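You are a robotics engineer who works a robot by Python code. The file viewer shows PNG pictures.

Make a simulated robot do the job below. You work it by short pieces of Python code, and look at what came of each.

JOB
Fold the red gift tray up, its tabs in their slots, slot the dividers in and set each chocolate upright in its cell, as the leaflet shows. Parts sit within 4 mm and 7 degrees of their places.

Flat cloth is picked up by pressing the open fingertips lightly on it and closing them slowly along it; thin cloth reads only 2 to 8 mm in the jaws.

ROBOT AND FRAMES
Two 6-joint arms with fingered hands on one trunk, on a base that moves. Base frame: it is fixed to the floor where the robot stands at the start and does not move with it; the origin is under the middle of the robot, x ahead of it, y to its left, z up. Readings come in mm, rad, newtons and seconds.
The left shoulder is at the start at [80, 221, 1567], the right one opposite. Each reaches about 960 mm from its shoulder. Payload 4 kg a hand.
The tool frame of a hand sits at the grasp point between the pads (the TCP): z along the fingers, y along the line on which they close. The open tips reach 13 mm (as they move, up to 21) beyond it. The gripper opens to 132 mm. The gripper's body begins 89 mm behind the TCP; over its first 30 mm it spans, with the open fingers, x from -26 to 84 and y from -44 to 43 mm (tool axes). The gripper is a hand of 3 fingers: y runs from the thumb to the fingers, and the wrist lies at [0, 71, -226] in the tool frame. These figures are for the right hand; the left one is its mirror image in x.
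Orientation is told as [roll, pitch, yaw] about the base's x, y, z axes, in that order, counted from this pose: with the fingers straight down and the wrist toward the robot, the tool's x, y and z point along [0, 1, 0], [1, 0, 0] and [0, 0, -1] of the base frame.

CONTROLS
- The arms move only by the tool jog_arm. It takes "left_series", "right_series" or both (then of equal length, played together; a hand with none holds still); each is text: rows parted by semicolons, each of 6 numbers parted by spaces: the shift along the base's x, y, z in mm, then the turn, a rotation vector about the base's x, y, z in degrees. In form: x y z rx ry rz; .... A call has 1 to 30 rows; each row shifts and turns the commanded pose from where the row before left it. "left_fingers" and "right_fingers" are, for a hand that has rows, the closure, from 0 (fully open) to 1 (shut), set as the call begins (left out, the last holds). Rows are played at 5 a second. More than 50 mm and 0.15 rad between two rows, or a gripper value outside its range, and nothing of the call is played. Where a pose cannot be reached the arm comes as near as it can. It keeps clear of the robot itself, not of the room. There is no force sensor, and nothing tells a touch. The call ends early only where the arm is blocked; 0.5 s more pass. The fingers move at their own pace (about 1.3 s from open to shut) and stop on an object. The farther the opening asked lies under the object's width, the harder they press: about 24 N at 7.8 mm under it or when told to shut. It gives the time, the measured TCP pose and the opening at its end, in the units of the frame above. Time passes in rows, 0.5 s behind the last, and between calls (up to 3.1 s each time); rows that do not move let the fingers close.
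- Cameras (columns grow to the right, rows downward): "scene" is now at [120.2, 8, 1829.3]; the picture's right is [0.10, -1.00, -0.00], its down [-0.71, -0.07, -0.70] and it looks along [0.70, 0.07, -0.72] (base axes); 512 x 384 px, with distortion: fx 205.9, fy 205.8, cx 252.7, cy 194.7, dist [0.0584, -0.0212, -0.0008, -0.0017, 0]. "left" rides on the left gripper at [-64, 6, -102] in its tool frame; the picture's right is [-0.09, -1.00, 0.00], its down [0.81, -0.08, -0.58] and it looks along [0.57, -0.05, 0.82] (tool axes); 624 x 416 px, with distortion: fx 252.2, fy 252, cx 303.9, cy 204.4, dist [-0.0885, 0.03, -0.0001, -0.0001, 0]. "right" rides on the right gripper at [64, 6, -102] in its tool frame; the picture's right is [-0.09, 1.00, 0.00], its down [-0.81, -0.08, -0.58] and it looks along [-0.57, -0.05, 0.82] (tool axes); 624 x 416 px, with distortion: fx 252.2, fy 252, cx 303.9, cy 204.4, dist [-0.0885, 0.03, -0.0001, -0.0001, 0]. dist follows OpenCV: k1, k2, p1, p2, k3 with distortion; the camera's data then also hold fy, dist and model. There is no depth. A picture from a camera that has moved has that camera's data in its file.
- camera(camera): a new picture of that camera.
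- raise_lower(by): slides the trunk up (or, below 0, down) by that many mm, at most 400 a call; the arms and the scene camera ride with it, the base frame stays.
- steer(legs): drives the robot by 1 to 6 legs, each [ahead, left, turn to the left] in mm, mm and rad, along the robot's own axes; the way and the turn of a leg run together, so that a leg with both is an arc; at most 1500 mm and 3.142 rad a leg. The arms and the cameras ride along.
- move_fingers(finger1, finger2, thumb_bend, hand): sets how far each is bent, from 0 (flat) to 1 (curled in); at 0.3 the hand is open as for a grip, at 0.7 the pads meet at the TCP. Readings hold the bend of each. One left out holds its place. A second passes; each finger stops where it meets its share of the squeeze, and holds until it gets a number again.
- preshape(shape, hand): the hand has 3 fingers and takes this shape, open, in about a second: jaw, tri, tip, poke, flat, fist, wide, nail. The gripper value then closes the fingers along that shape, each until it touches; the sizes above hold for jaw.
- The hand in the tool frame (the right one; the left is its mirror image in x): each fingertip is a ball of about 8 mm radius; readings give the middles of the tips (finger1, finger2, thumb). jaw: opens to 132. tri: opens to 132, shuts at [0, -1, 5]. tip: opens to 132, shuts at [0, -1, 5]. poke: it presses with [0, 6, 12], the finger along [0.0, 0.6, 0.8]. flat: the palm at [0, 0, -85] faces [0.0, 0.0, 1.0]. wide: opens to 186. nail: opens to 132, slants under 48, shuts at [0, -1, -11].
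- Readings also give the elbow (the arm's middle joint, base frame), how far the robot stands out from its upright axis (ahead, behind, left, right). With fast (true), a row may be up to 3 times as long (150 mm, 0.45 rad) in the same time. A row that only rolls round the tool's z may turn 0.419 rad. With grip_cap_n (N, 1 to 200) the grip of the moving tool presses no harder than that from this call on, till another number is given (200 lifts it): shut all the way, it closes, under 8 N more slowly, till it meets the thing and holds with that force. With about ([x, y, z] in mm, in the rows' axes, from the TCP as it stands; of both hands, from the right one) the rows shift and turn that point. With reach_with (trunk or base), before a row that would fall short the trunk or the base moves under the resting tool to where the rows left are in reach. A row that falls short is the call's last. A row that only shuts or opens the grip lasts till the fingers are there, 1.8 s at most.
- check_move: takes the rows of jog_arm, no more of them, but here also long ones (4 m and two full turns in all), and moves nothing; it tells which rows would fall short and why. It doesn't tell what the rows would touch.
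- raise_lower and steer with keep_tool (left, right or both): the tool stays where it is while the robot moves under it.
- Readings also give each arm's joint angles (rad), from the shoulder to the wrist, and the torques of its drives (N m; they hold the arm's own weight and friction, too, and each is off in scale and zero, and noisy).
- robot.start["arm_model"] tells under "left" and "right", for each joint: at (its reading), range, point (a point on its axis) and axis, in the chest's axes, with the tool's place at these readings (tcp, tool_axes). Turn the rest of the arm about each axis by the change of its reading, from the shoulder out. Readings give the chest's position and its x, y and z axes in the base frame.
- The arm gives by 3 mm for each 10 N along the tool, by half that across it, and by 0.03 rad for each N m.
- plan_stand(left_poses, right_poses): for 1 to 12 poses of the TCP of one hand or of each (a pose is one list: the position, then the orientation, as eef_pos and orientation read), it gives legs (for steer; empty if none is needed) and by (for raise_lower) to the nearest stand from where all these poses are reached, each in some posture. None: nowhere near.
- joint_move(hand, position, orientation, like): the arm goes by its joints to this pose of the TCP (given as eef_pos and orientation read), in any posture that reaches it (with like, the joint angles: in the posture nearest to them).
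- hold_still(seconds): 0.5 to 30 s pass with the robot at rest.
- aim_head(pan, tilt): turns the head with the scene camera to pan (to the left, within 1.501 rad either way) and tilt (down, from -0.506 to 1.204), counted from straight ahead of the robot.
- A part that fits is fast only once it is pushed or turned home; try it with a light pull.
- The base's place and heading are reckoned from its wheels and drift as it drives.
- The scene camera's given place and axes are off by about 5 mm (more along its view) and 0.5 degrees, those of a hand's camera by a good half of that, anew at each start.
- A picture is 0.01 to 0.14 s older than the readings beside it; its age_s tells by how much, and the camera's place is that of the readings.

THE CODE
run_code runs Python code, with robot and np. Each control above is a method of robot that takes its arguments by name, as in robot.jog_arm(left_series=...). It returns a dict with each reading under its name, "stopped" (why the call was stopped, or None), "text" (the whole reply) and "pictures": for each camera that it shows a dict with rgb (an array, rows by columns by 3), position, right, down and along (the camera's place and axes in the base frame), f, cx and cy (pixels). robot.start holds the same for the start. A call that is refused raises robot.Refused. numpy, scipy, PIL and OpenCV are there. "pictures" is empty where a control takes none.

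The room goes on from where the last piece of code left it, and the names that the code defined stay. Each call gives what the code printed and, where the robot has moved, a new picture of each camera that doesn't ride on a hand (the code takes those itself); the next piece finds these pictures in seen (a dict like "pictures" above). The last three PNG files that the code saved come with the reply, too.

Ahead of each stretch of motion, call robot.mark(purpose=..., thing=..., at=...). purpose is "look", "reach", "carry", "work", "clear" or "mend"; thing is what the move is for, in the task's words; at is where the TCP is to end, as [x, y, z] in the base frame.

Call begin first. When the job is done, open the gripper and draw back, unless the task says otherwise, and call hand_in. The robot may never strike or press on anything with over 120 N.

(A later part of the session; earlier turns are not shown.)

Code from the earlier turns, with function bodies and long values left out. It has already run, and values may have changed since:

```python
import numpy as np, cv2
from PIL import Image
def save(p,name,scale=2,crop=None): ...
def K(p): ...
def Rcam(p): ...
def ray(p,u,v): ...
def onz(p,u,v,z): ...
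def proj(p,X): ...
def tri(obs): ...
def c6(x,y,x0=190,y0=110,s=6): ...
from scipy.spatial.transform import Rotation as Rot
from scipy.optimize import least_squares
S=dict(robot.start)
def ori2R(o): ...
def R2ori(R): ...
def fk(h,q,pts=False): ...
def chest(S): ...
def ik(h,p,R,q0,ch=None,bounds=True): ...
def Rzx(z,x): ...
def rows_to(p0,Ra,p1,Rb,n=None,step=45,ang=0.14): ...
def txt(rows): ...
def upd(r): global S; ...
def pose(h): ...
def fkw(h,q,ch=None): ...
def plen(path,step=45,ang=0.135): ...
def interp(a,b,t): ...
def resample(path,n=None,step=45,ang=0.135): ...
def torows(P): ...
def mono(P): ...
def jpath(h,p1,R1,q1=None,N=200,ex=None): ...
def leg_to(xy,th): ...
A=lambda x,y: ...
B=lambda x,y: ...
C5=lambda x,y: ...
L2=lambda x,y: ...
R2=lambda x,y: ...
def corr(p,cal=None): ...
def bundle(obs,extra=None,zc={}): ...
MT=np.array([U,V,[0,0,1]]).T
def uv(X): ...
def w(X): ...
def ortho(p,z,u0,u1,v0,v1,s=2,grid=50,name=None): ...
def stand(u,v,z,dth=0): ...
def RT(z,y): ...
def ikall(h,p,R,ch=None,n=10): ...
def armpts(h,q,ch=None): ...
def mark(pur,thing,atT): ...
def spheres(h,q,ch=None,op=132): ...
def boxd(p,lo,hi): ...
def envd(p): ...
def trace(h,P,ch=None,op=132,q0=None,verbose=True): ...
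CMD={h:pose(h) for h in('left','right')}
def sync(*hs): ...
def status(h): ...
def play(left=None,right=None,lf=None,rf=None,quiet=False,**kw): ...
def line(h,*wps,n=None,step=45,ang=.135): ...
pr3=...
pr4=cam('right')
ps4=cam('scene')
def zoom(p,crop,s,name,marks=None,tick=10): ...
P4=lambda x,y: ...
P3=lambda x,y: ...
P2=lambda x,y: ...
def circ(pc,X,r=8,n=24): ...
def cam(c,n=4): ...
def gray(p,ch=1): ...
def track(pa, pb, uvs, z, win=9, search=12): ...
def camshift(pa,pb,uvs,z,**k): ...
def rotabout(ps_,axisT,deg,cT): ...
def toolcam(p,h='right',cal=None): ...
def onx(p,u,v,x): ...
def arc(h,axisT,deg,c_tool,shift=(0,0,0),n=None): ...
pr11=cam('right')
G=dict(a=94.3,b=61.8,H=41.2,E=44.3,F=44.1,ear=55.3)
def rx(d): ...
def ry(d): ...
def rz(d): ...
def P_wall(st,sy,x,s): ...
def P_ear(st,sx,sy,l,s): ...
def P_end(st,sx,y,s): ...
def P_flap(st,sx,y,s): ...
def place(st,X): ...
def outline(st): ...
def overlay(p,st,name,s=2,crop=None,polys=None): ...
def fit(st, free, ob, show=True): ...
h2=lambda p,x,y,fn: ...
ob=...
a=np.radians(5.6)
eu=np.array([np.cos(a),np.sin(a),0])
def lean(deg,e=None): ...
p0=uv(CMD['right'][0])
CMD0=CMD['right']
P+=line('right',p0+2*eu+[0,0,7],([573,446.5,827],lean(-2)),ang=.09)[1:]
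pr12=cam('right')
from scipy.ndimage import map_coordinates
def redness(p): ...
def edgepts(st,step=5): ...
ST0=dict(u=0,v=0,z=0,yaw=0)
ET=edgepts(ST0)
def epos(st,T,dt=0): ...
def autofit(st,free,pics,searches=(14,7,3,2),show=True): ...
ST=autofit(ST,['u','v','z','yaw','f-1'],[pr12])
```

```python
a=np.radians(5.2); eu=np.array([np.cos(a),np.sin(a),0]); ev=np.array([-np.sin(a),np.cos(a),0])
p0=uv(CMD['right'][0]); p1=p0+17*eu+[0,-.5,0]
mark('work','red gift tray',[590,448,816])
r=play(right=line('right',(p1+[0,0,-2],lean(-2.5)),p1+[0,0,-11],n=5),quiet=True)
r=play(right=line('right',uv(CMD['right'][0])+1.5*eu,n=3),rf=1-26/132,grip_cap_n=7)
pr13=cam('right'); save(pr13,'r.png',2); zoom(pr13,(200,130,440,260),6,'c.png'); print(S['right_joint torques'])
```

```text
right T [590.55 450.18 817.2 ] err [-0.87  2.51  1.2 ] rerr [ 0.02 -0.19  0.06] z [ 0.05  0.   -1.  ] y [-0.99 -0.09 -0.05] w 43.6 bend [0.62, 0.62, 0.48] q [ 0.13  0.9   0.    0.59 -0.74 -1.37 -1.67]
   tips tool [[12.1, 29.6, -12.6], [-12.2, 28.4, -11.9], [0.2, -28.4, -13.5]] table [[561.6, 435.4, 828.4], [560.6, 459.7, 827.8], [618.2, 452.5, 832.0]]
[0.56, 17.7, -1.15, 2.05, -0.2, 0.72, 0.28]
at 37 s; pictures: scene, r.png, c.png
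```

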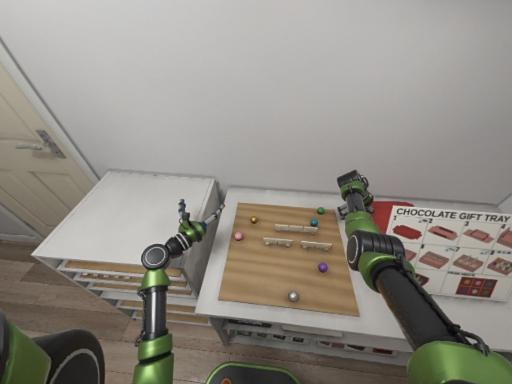

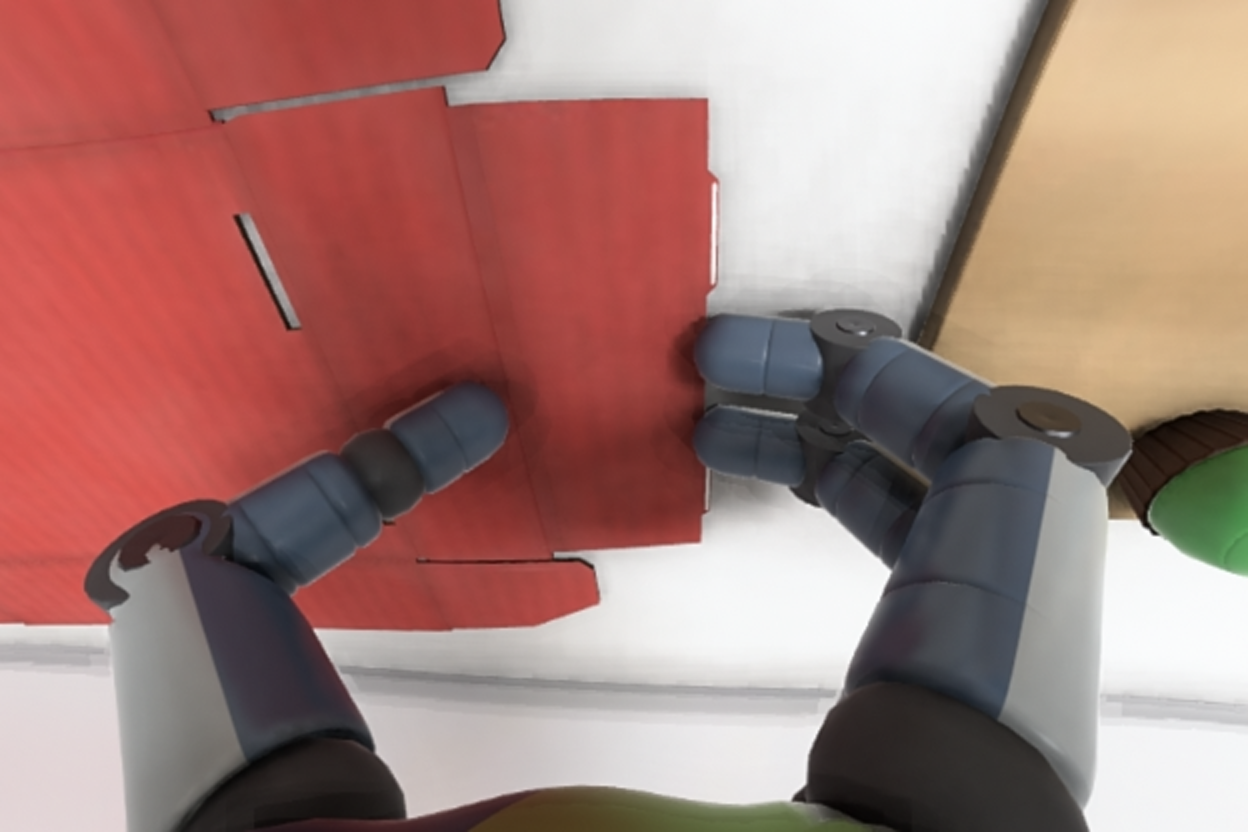

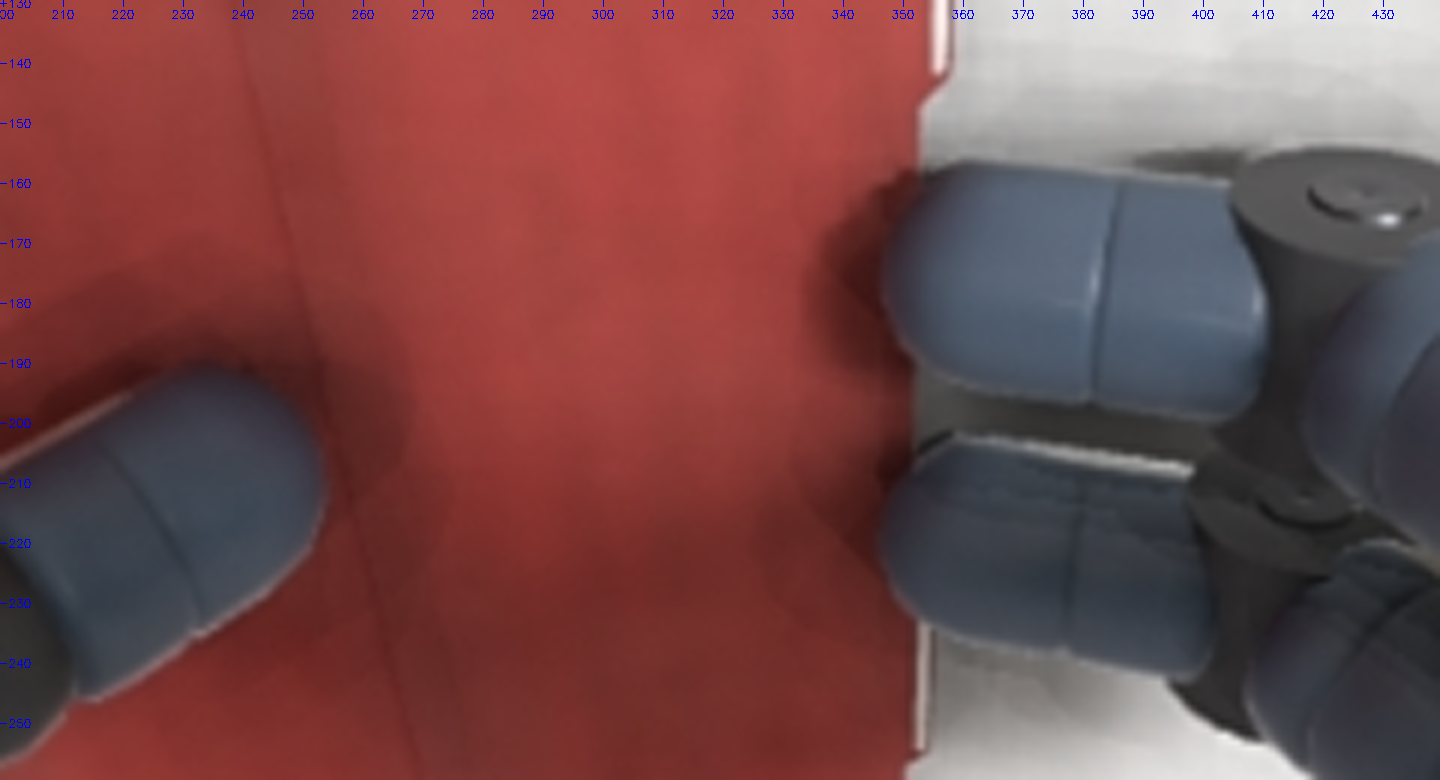

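```python
P=arc('right',ev,13,[0,-28,-2],(0,0,-.5),n=5); trace('right',P,op=40)
r=play(right=P,grip_cap_n=5)
pr14=cam('right'); print(S['right_joint torques'])
ST=autofit(ST,['u','v','z','yaw','f-1'],[pr14]); overlay(pr14,ST,'b.png'); zoom(pr14,(200,130,440,260),6,'c.png')
print(place(ST,P_flap(ST,-1,0,G['F'])),place(ST,P_flap(ST,-1,0,0)))
```

```text
right ikerr 0.0 maxdq 0.05 q6 -1.34 -1.3 q7 -1.75 -1.65 {'leaflet': (12, 'fore', 5), 'table': (-8, 'finger', 0), 'cab': (510, 'upper', 0), 'wall': (91, 'fore', 5), 'div': (97, 'finger', 0)}
right T [590.45 450.58 822.9 ] err [-0.97  2.91  1.04] rerr [ 0.11 -0.64 -0.06] z [-0.17 -0.01 -0.99] y [-0.98 -0.09  0.17] w 43.0 bend [0.61, 0.61, 0.48] q [ 0.21  0.97  0.    0.51 -0.52 -1.34 -1.77]
   tips tool [[12.6, 29.8, -10.3], [-12.1, 29.7, -11.0], [0.1, -26.7, -15.0]] table [[564.1, 435.5, 838.1], [562.1, 460.2, 838.8], [619.2, 453.1, 833.1]]
[-0.57, 19.33, -1.21, 2.28, -0.17, 0.89, 0.13]
{'u': 747.0, 'v': 462.9, 'z': 821.1, 'yaw': 5.1, 'f-1': 12.0} n 71 med 0.36
[566.03 446.57 830.27] [608.99 450.43 821.11]
at 39 s; pictures: scene, b.png, c.png
```

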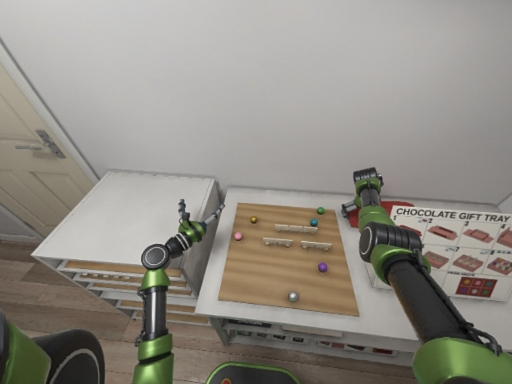

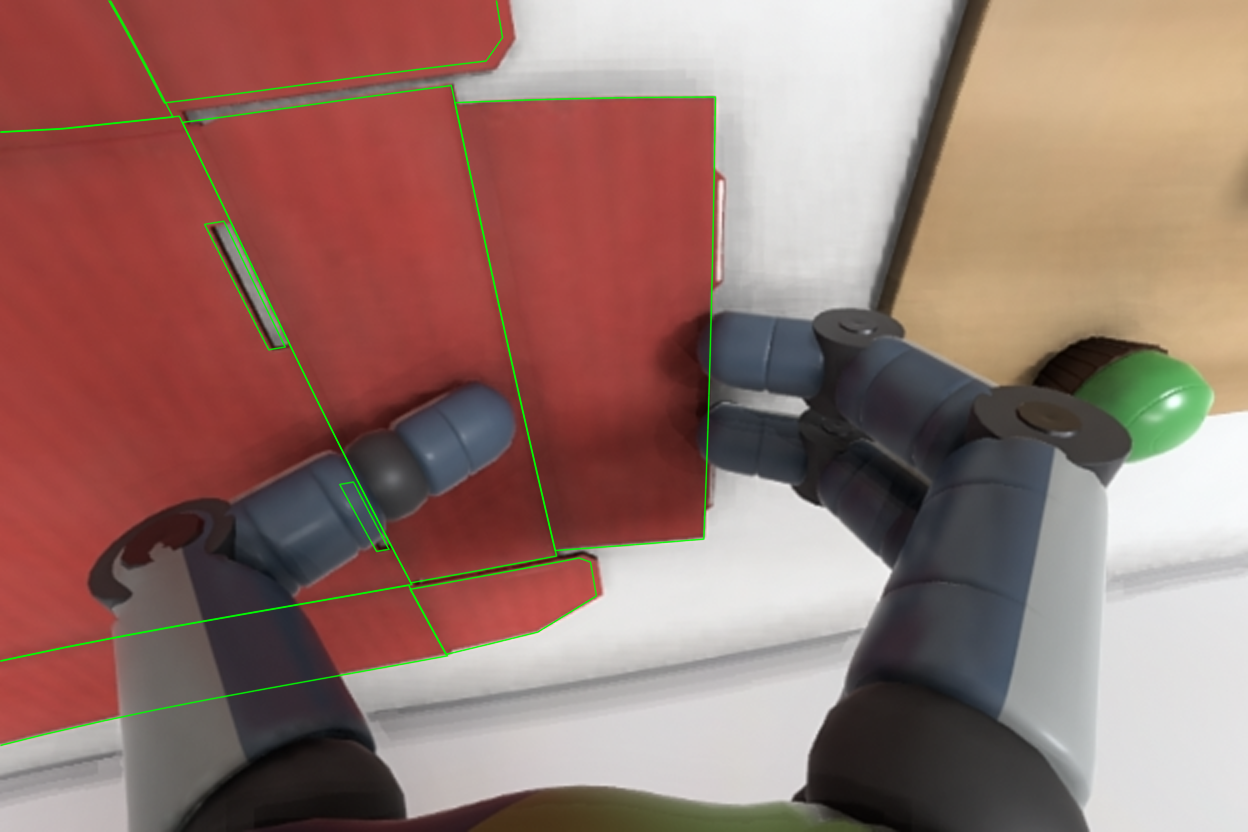

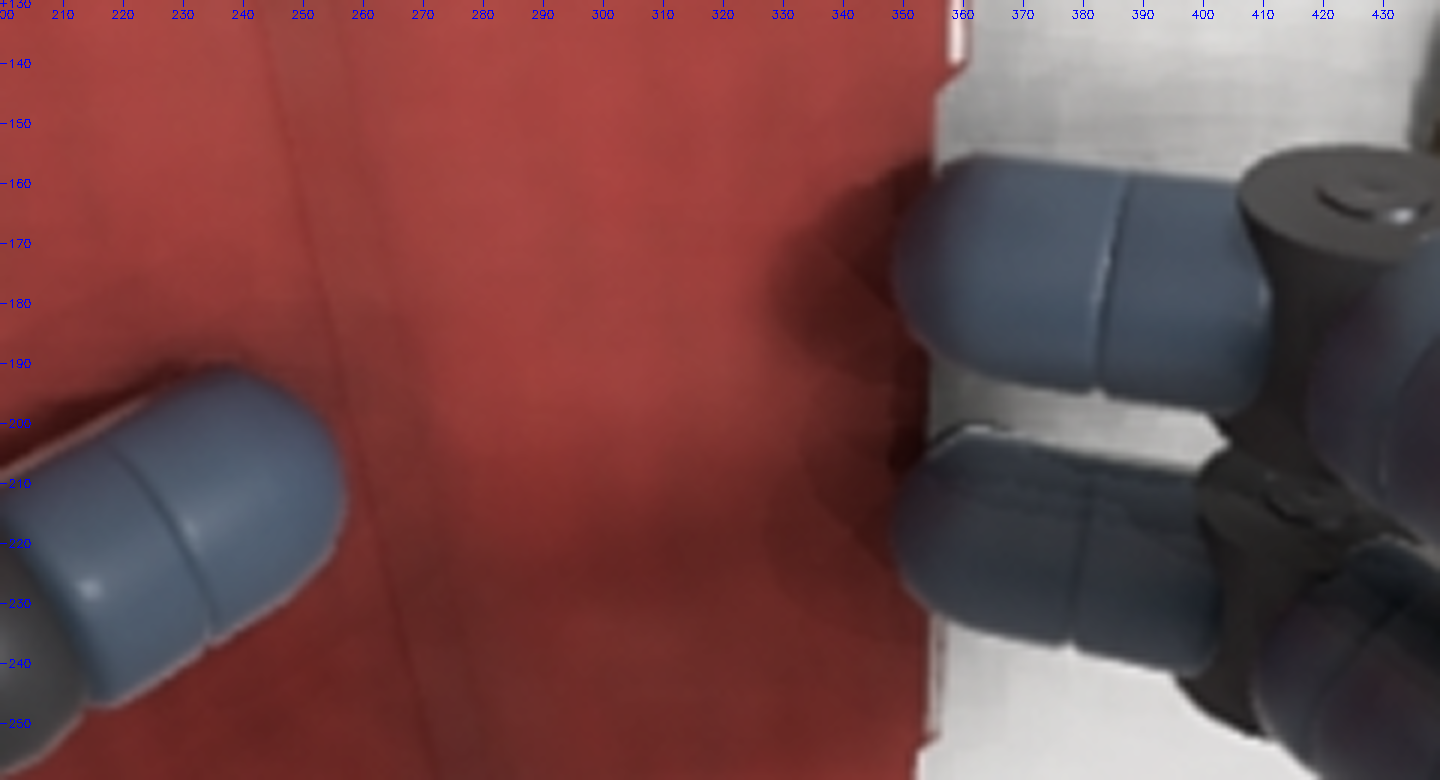

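```python
P=arc('right',ev,4,[0,-26,-4],-14*eu,n=3); c0=CMD['right']; CMD['right']=P[-1]
P+=line('right',uv(P[-1][0])+[-46,0,0],n=7)[1:]; CMD['right']=c0; trace('right',P,op=40)
r=play(right=P)
pr15=cam('right'); print(S['right_joint torques']); ST['u']-=58; ST['f-1']=15
ST=autofit(ST,['u','v','z','yaw','f-1'],[pr15]); overlay(pr15,ST,'b.png'); zoom(pr15,(200,130,440,260),6,'c.png')
print(place(ST,P_flap(ST,-1,0,G['F'])),place(ST,P_flap(ST,-1,0,0)))
```

```text
right ikerr 0.0 maxdq 0.03 q6 -1.42 -1.3 q7 -1.78 -1.75 {'leaflet': (11, 'fore', 3), 'table': (-8, 'finger', 0), 'cab': (515, 'upper', 10), 'wall': (91, 'fore', 10), 'div': (71, 'finger', 10)}
right T [531.41 448.43 823.  ] err [-0.18  2.01 -0.69] rerr [ 0.13 -0.22 -0.02] z [-0.25 -0.02 -0.97] y [-0.97 -0.09  0.25] w 26.3 bend [0.68, 0.68, 0.48] q [ 0.14  0.9   0.    0.65 -0.44 -1.45 -1.76]
   tips tool [[12.0, 19.9, -11.0], [-12.2, 21.3, -11.7], [-0.7, -19.7, -13.9]] table [[516.0, 435.0, 838.5], [512.6, 458.9, 839.6], [553.8, 451.1, 831.6]]
[-1.53, 18.06, -0.24, 3.44, -0.22, 0.16, 0.01]
{'u': 695.2, 'v': 450.7, 'z': 821.1, 'yaw': 0.6, 'f-1': 1.2} n 50 med 0.27
[512.48 448.85 822.04] [556.57 449.3  821.12]
at 41 s; pictures: scene, b.png, c.png
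```

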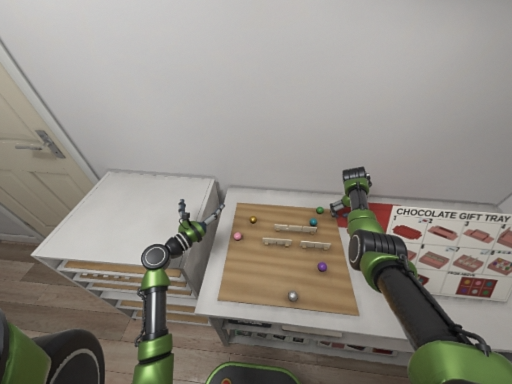

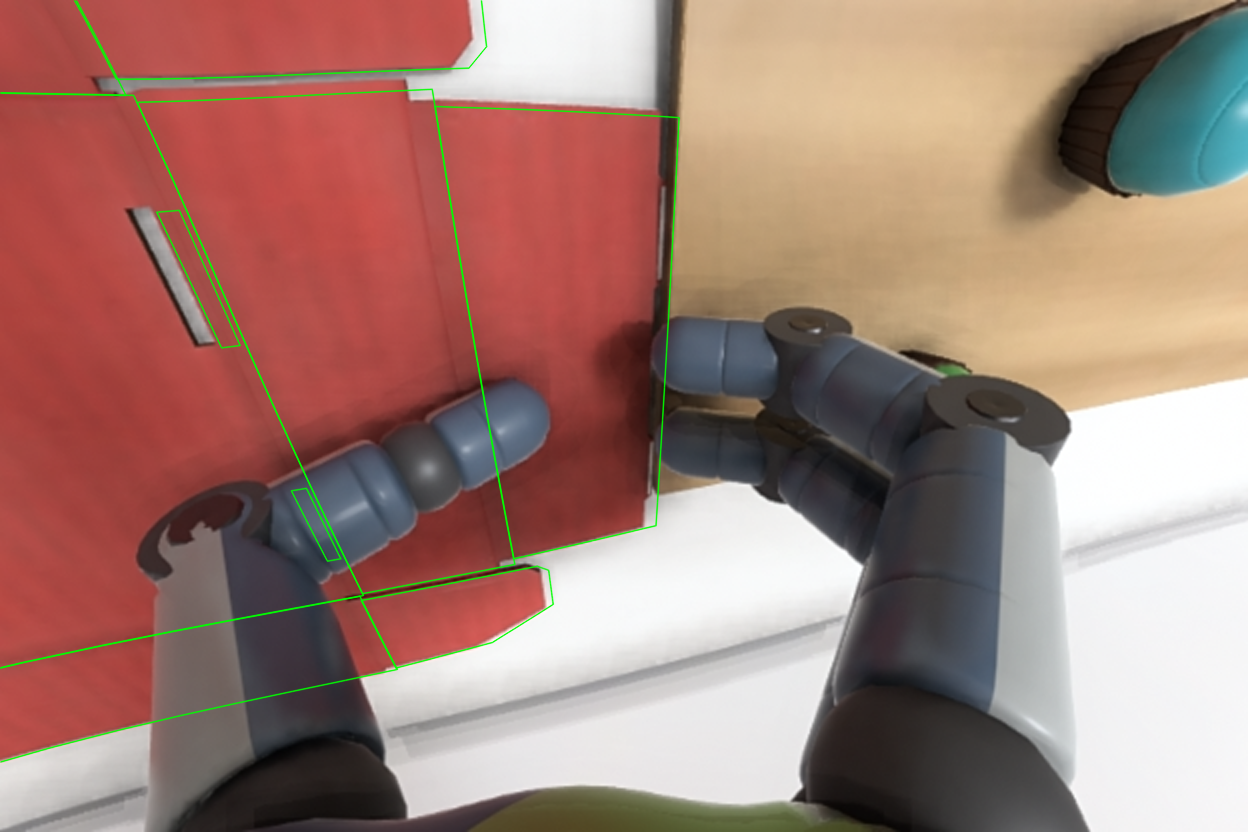

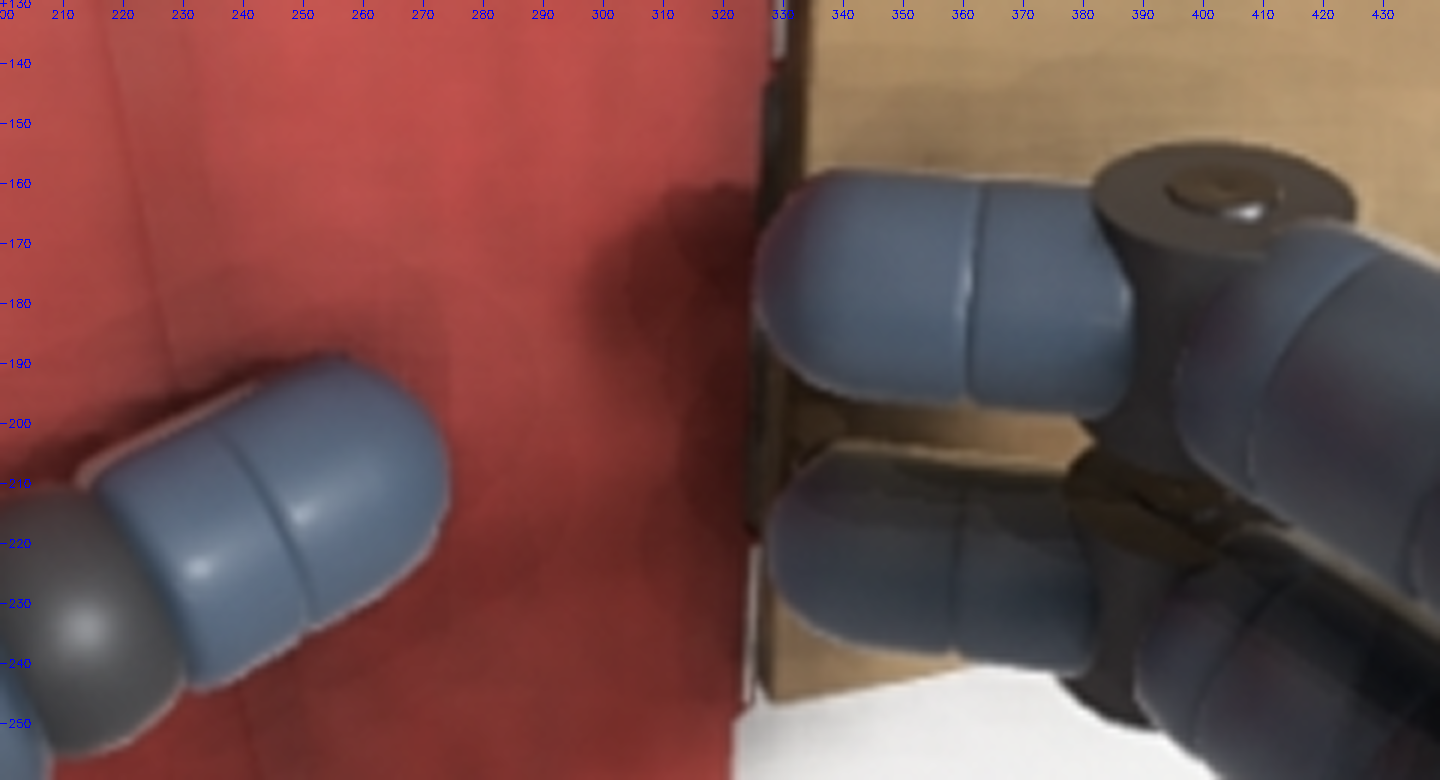

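```python
ST=fit(ST,['u','v','z','yaw'],[h2(pr15,658,110,lambda s:P_flap(s,-1,-55.2,G['F'])),h2(pr15,644,527,lambda s:P_flap(s,-1,55.2,G['F'])),h2(pr15,405,79,lambda s:P_end(s,-1,-60.9,G['E'])),h2(pr15,216,343,lambda s:[-93.2,-19.2,0]),h2(pr15,149,207,lambda s:[-93.2,-45.1,0])])
print(place(ST,P_flap(ST,-1,0,G['F'])))
for p,q in((pr15,(679,120)),(pr15,(663,493)),(pr14,(935,160)),(pr12,(791,502)),(pr12,(890,160)),(pr11,(805,150)),(pr4,(785,180))):
    print([uv(onz(corr(p),q[0]/2-.25,q[1]/2-.25,z))[:2] for z in(824,826,828)])
ps5=cam('scene'); a=ortho(ps5,841,0,700,0,600,1.2); b=ortho(ps4,841,0,700,0,600,1.2); Image.fromarray(np.hstack([b,a])).save('s.png')
```

```text
{'u': 699.0, 'v': 450.0, 'z': 821.5, 'yaw': 0.8} res [0.6 1.  1.2 0.3 0.7]
[516.32 447.59 822.46]
[array([513.6, 394.1]), array([514.38, 393.96]), array([515.17, 393.82])]
[array([511.  , 489.02]), array([511.84, 486.96]), array([512.67, 484.91])]
[array([518.75, 402.37]), array([520.5, 402.1]), array([522.25, 401.82])]
[array([517.27, 484.99]), array([518.25, 482.96]), array([519.22, 480.93])]
[array([517.76, 397.71]), array([518.72, 397.44]), array([519.69, 397.17])]
[array([518.14, 402.94]), array([519.67, 402.69]), array([521.19, 402.44])]
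[array([520.41, 421.92]), array([521.07, 421.56]), array([521.72, 421.19])]
at 41 s; pictures: s.png
```

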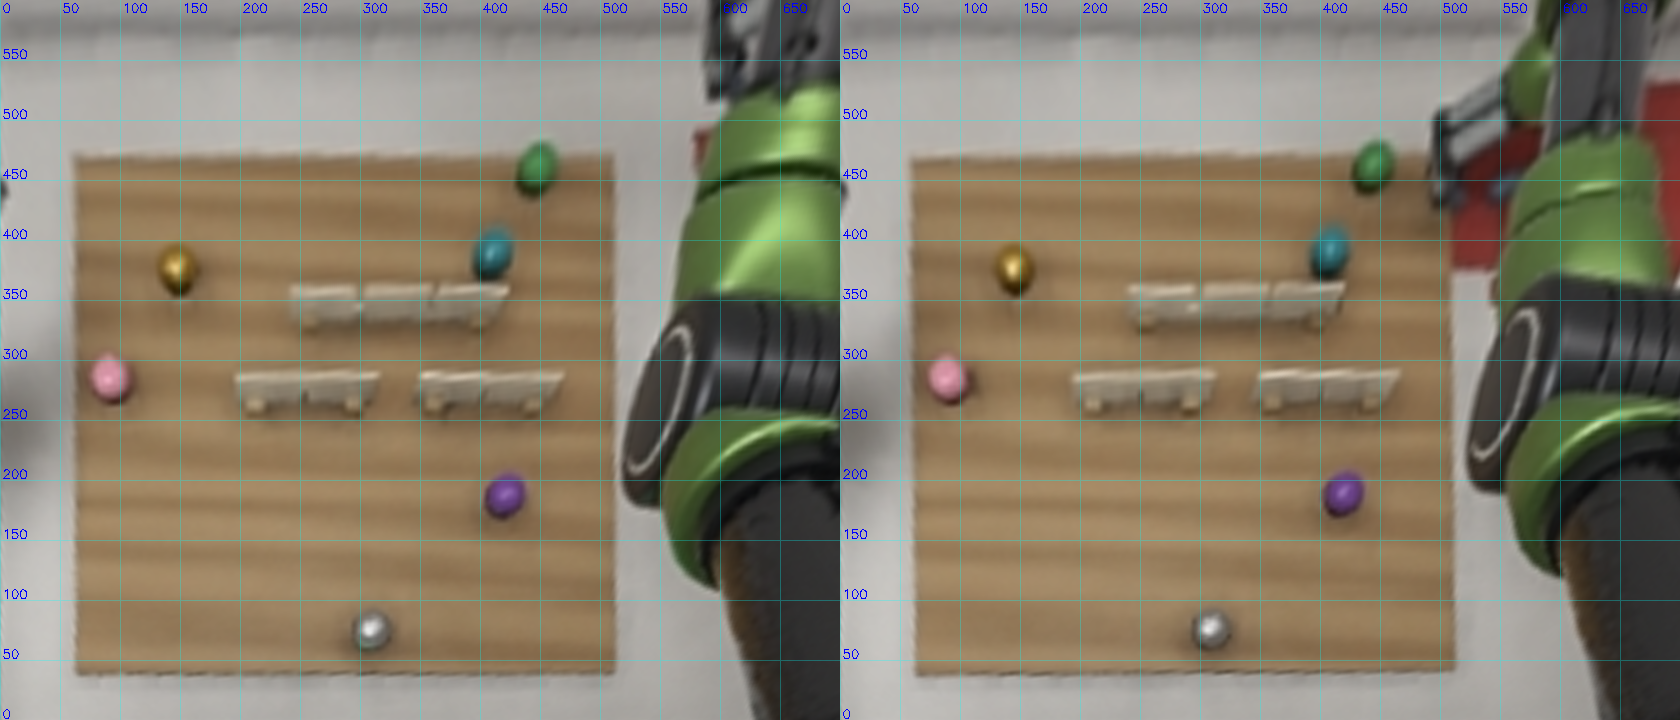

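```python
eu=np.array([1.,0.01,0]); ev=np.array([-.01,1.,0])
p0=uv(CMD['right'][0])
mark('mend','red gift tray',[583,417,845])
r=play(right=line('right',p0+[24,0,0],n=4)+[(w(p0+[24,0,14]),CMD['right'][1]),(w(p0+[27,-3,26]),CMD['right'][1])],quiet=True)
P=line('right',([583,416,842],lean(0)),ang=.08); trace('right',P,op=80)
r=play(right=P,rf=1-80/132,grip_cap_n=20)
pr16=cam('right'); ST['u']+=23; ST=autofit(ST,['u','v','z','yaw'],[pr16]); overlay(pr16,ST,'b.png')
print(place(ST,P_flap(ST,-1,-32,G['F'])),place(ST,[-91.4,-32.1,0]))
```

```text
right ikerr 0.0 maxdq 0.08 q6 -1.57 -1.49 q7 -1.83 -1.75 {'leaflet': (16, 'cam', 4), 'table': (0, 'finger', 0), 'cab': (492, 'upper', 4), 'wall': (94, 'fore', 0), 'div': (67, 'finger', 3)}
right T [580.56 416.2  838.8 ] err [-2.44  0.2  -3.2 ] rerr [ 0.   -0.06  0.05] z [ 0.  0. -1.] y [-1.   -0.01 -0.  ] w 78.7 bend [0.46, 0.46, 0.46] q [ 0.13  0.74  0.    0.96 -0.69 -1.58 -1.76]
   tips tool [[11.9, 47.7, 5.1], [-12.1, 46.9, 5.2], [0.0, -49.1, 4.0]] table [[533.0, 403.8, 833.7], [533.5, 427.8, 833.6], [629.7, 416.7, 834.8]]
{'u': 727.9, 'v': 450.7, 'z': 820.5, 'yaw': 0.6} n 128 med 0.34
[545.57 416.7  821.44] [636.86 417.6  820.52]
at 45 s; pictures: scene, b.png
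```

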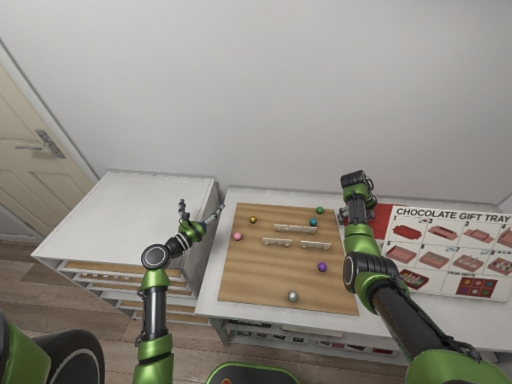

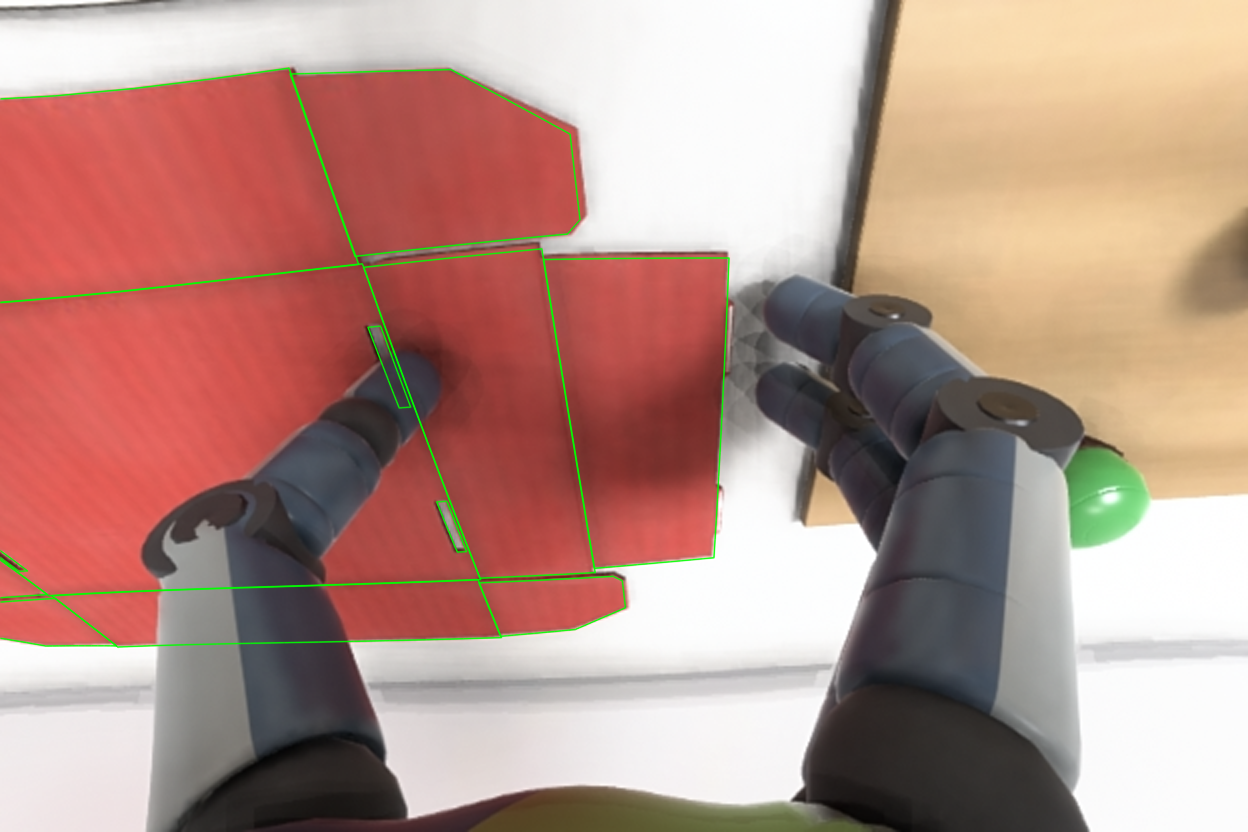

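```python
mark('work','red gift tray',[564,448,816])
r=play(right=line('right',([572,440,842],lean(-1.5)),n=3),rf=1-47.5/132,quiet=True)
r=play(right=line('right',([570.4,447.5,828],lean(-2.5)),[570.4,447.5,816.5],n=5)+[(w([570.4-d,447.5,816.5]),lean(-2.5)) for d in(3,6)],quiet=True)
r=play(right=line('right',uv(CMD['right'][0])+1.5*eu,n=3),rf=1-22/132,grip_cap_n=8)
pr17=cam('right'); ST['u']-=6; ST['f-1']=1.2
ST=autofit(ST,['u','v','z','yaw'],[pr17],(7,3,2)); overlay(pr17,ST,'b.png'); zoom(pr17,(200,130,440,260),6,'c.png'); print(S['right_joint torques'])
print(place(ST,P_flap(ST,-1,0,G['F'])),place(ST,P_flap(ST,-1,0,0)))
```

```text
right T [563.57 452.06 818.1 ] err [-2.33  4.54  1.6 ] rerr [0.11 0.04 0.05] z [ 0.04  0.   -1.  ] y [-1.   -0.01 -0.04] w 35.7 bend [0.64, 0.64, 0.48] q [ 0.09  0.93  0.    0.54 -0.75 -1.43 -1.57]
   tips tool [[11.6, 25.3, -10.8], [-12.7, 24.8, -11.3], [0.2, -24.4, -13.1]] table [[538.0, 440.2, 827.8], [538.2, 464.5, 828.3], [587.4, 452.1, 832.2]]
{'u': 723.3, 'v': 451.9, 'z': 821.7, 'yaw': 0.4} n 75 med 0.28
[0.05, 15.72, -0.08, 1.38, -0.53, -0.34, -0.2]
[540.63 450.81 822.59] [584.72 451.08 821.67]
at 49 s; pictures: scene, b.png, c.png
```

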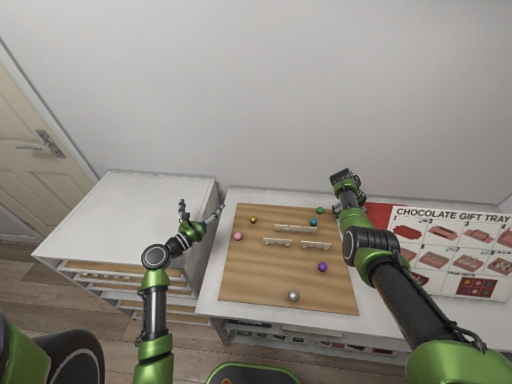

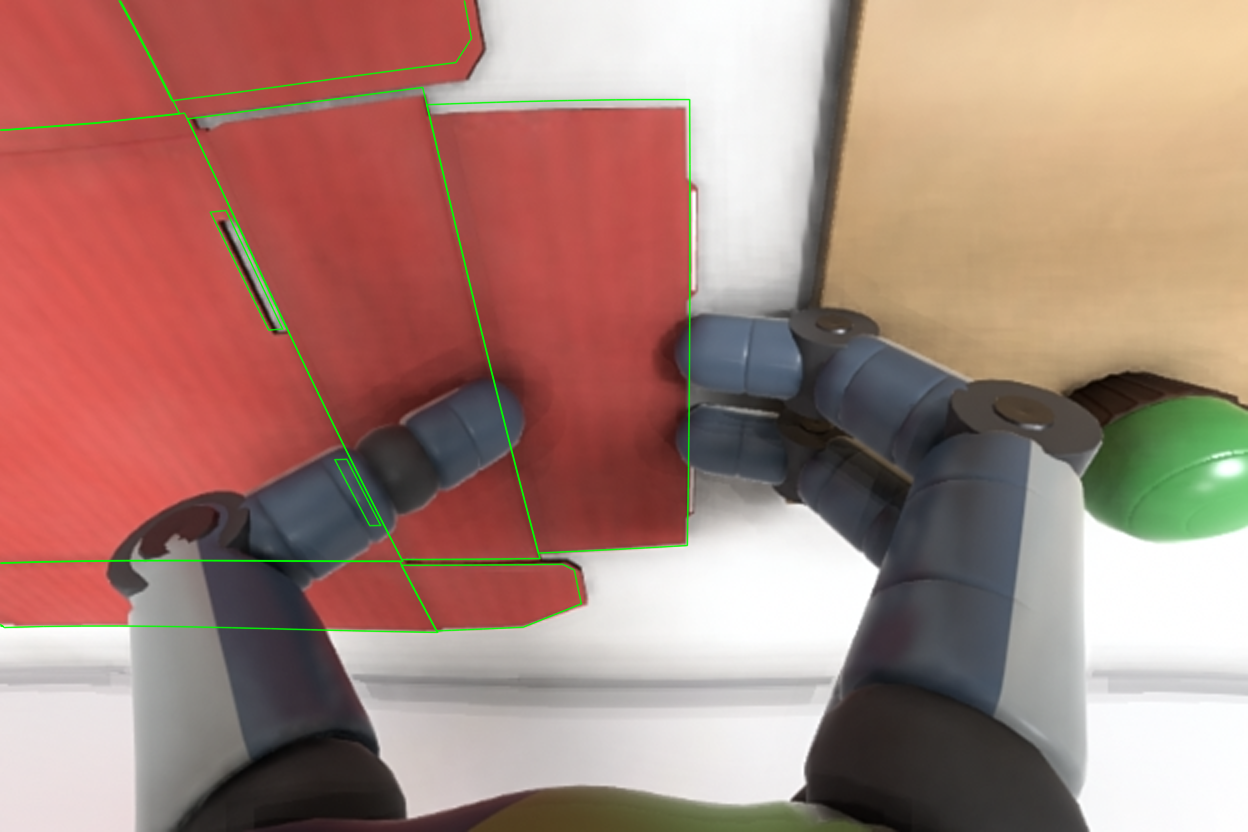

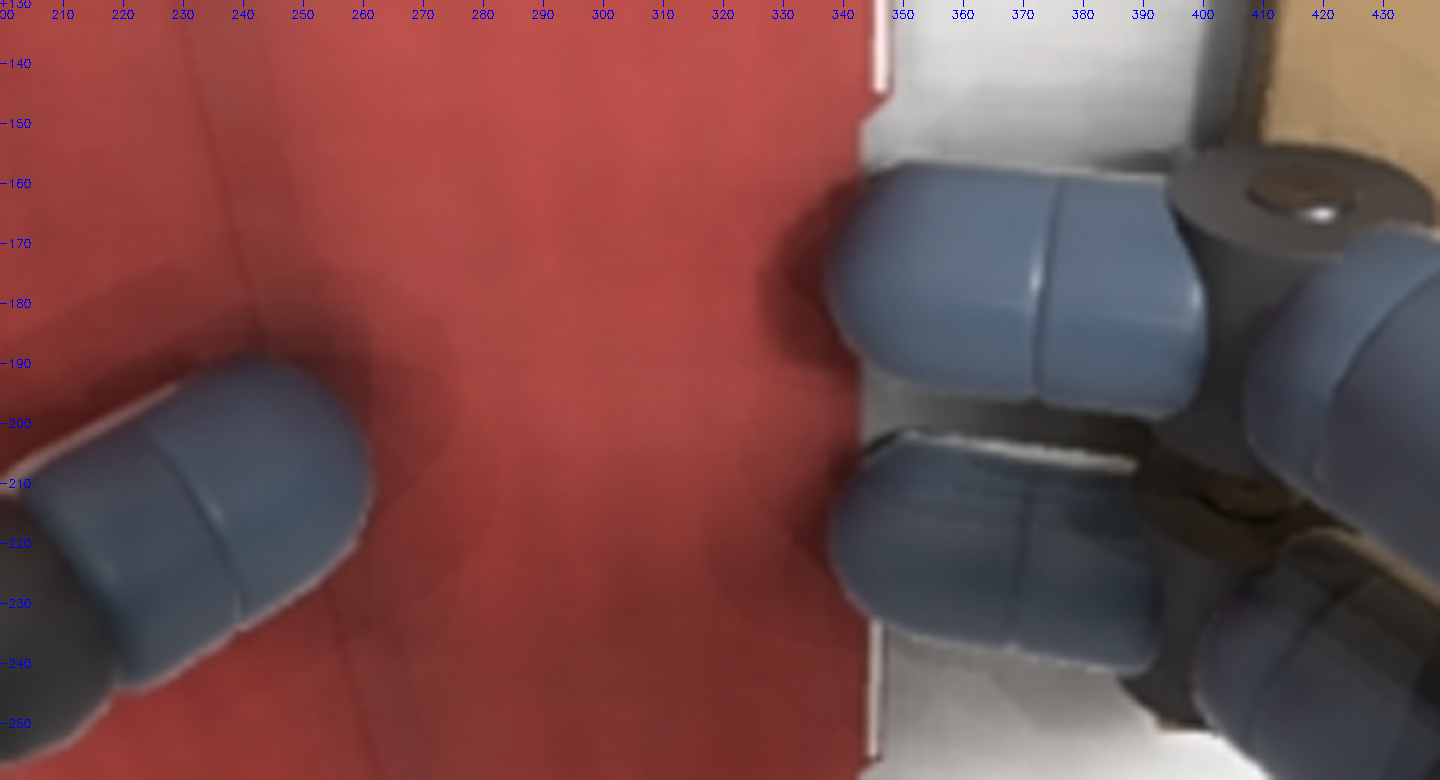

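```python
def flapcheck(p,show=True):
    # finger-side edge of the flap in the picture: near and far corner rows tell its height
    global ST
    ST=autofit(ST,['u','v','z','yaw','f-1'],[p],(7,3,2),show); e=place(ST,P_flap(ST,-1,0,G['F'])); print('edge',e); return e
ST=fit(ST,['u','v','z','yaw'],[h2(pr17,686,108,lambda s:P_flap(s,-1,-55.2,G['F'])),h2(pr17,687,545,lambda s:P_flap(s,-1,55.2,G['F'])),h2(pr17,426,95,lambda s:P_end(s,-1,-60.9,G['E'])),h2(pr17,289,332,lambda s:[-93.2,-19.2,0])])
r=play(right=arc('right',ev,12,[0,-24,-2],(-6,0,-.5),n=6))
pr18=cam('right'); ST['u']-=5; ST['f-1']=11; e=flapcheck(pr18); overlay(pr18,ST,'a.png')
if S['right_grip_width']>32:
    r=play(right=line('right',uv(CMD['right'][0])+[-10,0,0],n=6))
    pr19=cam('right'); ST['u']-=10; e=flapcheck(pr19); overlay(pr19,ST,'b.png')
```

```text
{'u': 723.3, 'v': 453.9, 'z': 820.3, 'yaw': 0.6} res [0.6 0.6 0.7 0.4]
right T [560.28 449.54 822.5 ] err [0.49 2.03 1.47] rerr [-0.05 -0.62  0.23] z [-0.15 -0.   -0.99] y [-0.99 -0.01  0.15] w 34.7 bend [0.64, 0.64, 0.48] q [ 0.15  0.93  0.    0.58 -0.54 -1.44 -1.67]
   tips tool [[11.6, 25.3, -10.8], [-12.7, 24.8, -11.3], [0.2, -24.4, -13.1]] table [[537.1, 437.6, 837.1], [537.3, 461.9, 837.5], [586.4, 449.7, 831.7]]
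{'u': 721.1, 'v': 452.0, 'z': 821.6, 'yaw': 0.6, 'f-1': 10.7} n 78 med 0.41
edge [539.16 450.22 829.76]
right T [549.14 449.21 820.8 ] err [-0.64  1.7  -0.23] rerr [-0.11 -0.1   0.24] z [-0.16 -0.   -0.99] y [-0.99 -0.01  0.16] w 28.0 bend [0.69, 0.69, 0.48] q [ 0.14  0.92  0.    0.6  -0.53 -1.45 -1.67]
   tips tool [[12.3, 19.5, -12.3], [-11.9, 19.6, -11.5], [0.2, -20.1, -14.7]] table [[532.1, 436.7, 836.1], [531.5, 460.9, 835.3], [571.4, 449.4, 832.0]]
{'u': 710.4, 'v': 449.7, 'z': 821.5, 'yaw': 0.2, 'f-1': 17.9} n 61 med 0.39
edge [529.86 449.19 834.98]
at 53 s; pictures: scene, a.png, b.png
```

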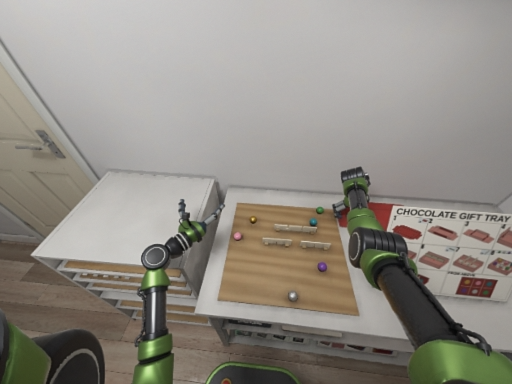

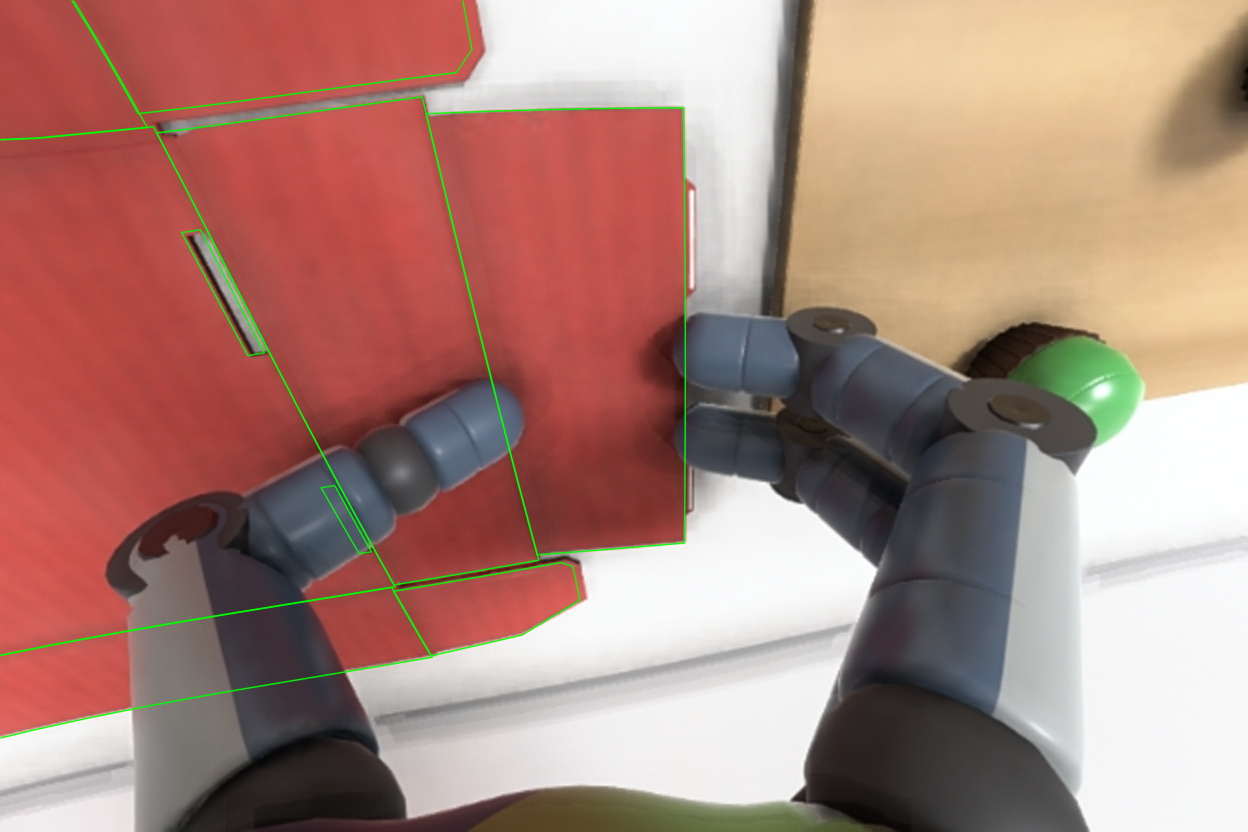

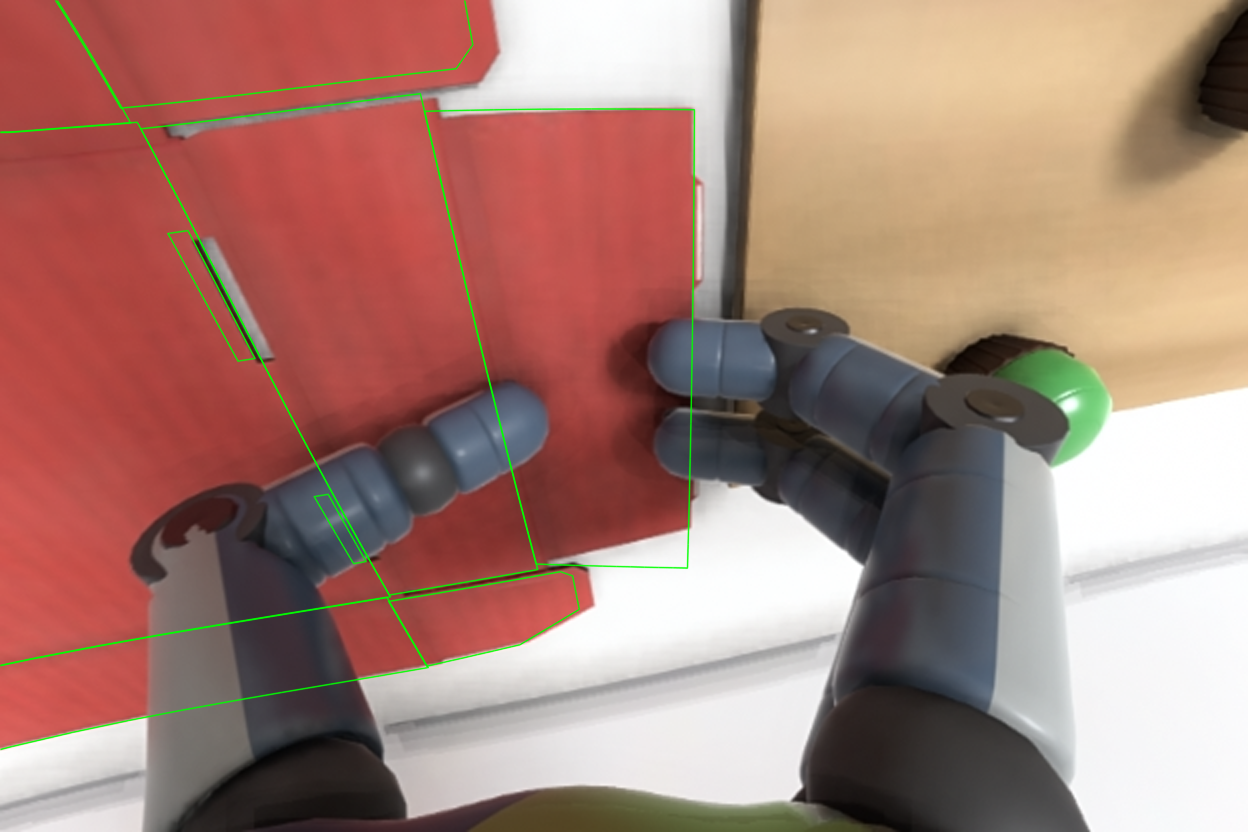

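```python
def cornerfit(p,nc,fc,wn,sl,free=('u','v','z','yaw','f-1')):
    global ST
    ob=[h2(p,*nc,lambda s:P_flap(s,-1,-55.2,G['F'])),h2(p,*fc,lambda s:P_flap(s,-1,55.2,G['F'])),h2(p,*wn,lambda s:P_end(s,-1,-60.9,G['E'])),h2(p,*sl,lambda s:[-93.2,-19.2,0])]
    ST=fit(ST,list(free),ob); print('edge',place(ST,P_flap(ST,-1,0,G['F'])),'crease',place(ST,P_flap(ST,-1,0,0)))
cornerfit(pr19,(692,108),(689,528),(437,98),(274,358))
print('board edge',uv(onz(corr(pr19),757/2,100/2,825.5)),uv(onz(corr(pr19),742/2,300/2,825.5)))
t=np.radians(20); RLp=RT([np.sin(t),0,-np.cos(t)],[-np.cos(t),0,-np.sin(t)])
def tcp_for(R,tip_tool,tipT): return np.array(tipT,float)-MT.T@R@np.array(tip_tool,float)
pL=tcp_for(RLp,[0,74,5],[38,392,860]); print(pL)
PL=resample(jpath('left',w(pL),RLp,q1=[0,.9,0,.6,.7,-1.3,1.7])); print(len(PL)); Q=trace('left',PL); print(Q[-1]); print(np.array([uv(p) for p,R in PL]).round()[::2])
PL=line('left',(pL,RLp)); Q=trace('left',PL); print(len(PL),Q[-1])
print(robot.check_move(left_series=txt(torows(PL)))['text'][:300])
```

```text
{'u': 707.7, 'v': 451.9, 'z': 819.4, 'yaw': 0.6, 'f-1': 1.5} res [0.3 0.3 0.5 0.5]
edge [525.06 450.1  820.57] crease [569.15 450.54 819.41]
board edge [515.45 394.19 825.5 ] [515.73 431.58 825.5 ]
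[105.83 392.   890.01]
13
left ikerr 0.0 maxdq 0.11 q6 -1.71 -1.04 q7 0.41 1.73 {'leaflet': (408, 'finger', 12), 'table': (2, 'finger', 9), 'cab': (-10, 'finger', 4), 'wall': (110, 'cam', 12), 'div': (52, 'finger', 11)}
[ 0.04  0.69  0.    1.09  1.06 -1.71  1.73]
[[-38. 311. 988.]
 [-11. 351. 944.]
 [ 18. 380. 909.]
 [ 45. 398. 884.]
 [ 69. 405. 872.]
 [ 90. 402. 874.]
 [106. 392. 890.]]
left ikerr 0.0 maxdq 0.20 q6 -1.71 -1.05 q7 0.41 1.73 {'leaflet': (408, 'finger', 12), 'table': (27, 'finger', 12), 'cab': (23, 'finger', 6), 'wall': (110, 'cam', 12), 'div': (53, 'finger', 12)}
13 [ 0.04  0.69  0.    1.09  1.06 -1.71  1.73]
every row is in reach
left fingertips at the last pose, as now bent (base frame): [[797.0, 331.0, 860.0], [786.0, 310.0, 860.0], [914.0, 253.0, 912.0]]
at 53 s; pictures: scene
```

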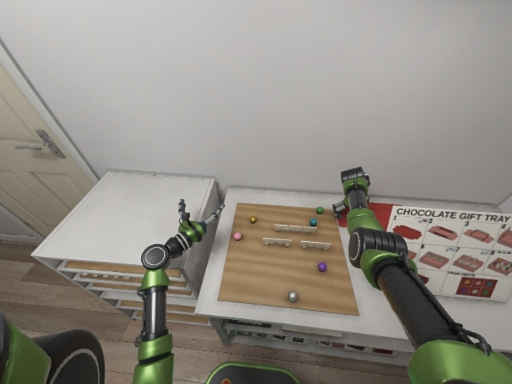

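```python
mid=interp(CMD['left'],(w(pL),RLp),.5)
PL=line('left',([55,360,965],mid[1]),(pL,RLp)); trace('left',PL)
mark('reach','board under the tray flap',pL)
r=play(left=PL,grip_cap_n=200)
mark('mend','red gift tray',[560,448,816])
r=play(right=arc('right',ev,-12,[0,-21,-2],(11,0,.5),n=5),rf=1-42/132,grip_cap_n=20)
pl20=cam('left'); pr20=cam('right'); save(pl20,'l.png',2); save(pr20,'r.png',2); ortho(pl20,825.5,0,200,300,500,4,20,name='a.png')
```

```text
left ikerr 0.0 maxdq 0.22 q6 -1.71 -1.05 q7 0.41 1.73 {'leaflet': (408, 'finger', 12), 'table': (27, 'finger', 12), 'cab': (53, 'finger', 7), 'wall': (110, 'cam', 12), 'div': (53, 'finger', 12)}
left T [104.91 391.15 888.7 ] err [-0.92 -0.85 -1.31] rerr [ 0.22 -0.05  0.01] z [ 0.34  0.   -0.94] y [-0.94  0.   -0.34] w 132.2 bend [0.3, 0.3, 0.3] q [ 0.04  0.66  0.    1.14  1.07 -1.73  1.75]
   tips tool [[-12.0, 74.3, 5.2], [11.7, 73.5, 4.5], [0.4, -75.1, 4.4]] table [[36.9, 403.3, 858.4], [37.4, 379.5, 859.2], [177.0, 390.7, 910.3]]
right T [560.36 450.85 819.8 ] err [-0.58  3.33  2.67] rerr [ 0.41 -0.3   0.58] z [ 0.05  0.01 -1.  ] y [-1.   -0.02 -0.05] w 45.6 bend [0.61, 0.62, 0.48] q [ 0.08  0.9   0.    0.6  -0.75 -1.45 -1.58]
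   tips tool [[12.0, 28.2, -11.2], [-12.0, 29.1, -10.5], [0.3, -33.1, -10.9]] table [[531.9, 438.2, 829.5], [530.5, 462.2, 828.9], [592.9, 451.1, 832.3]]
at 58 s; pictures: scene, l.png, r.png, a.png
```

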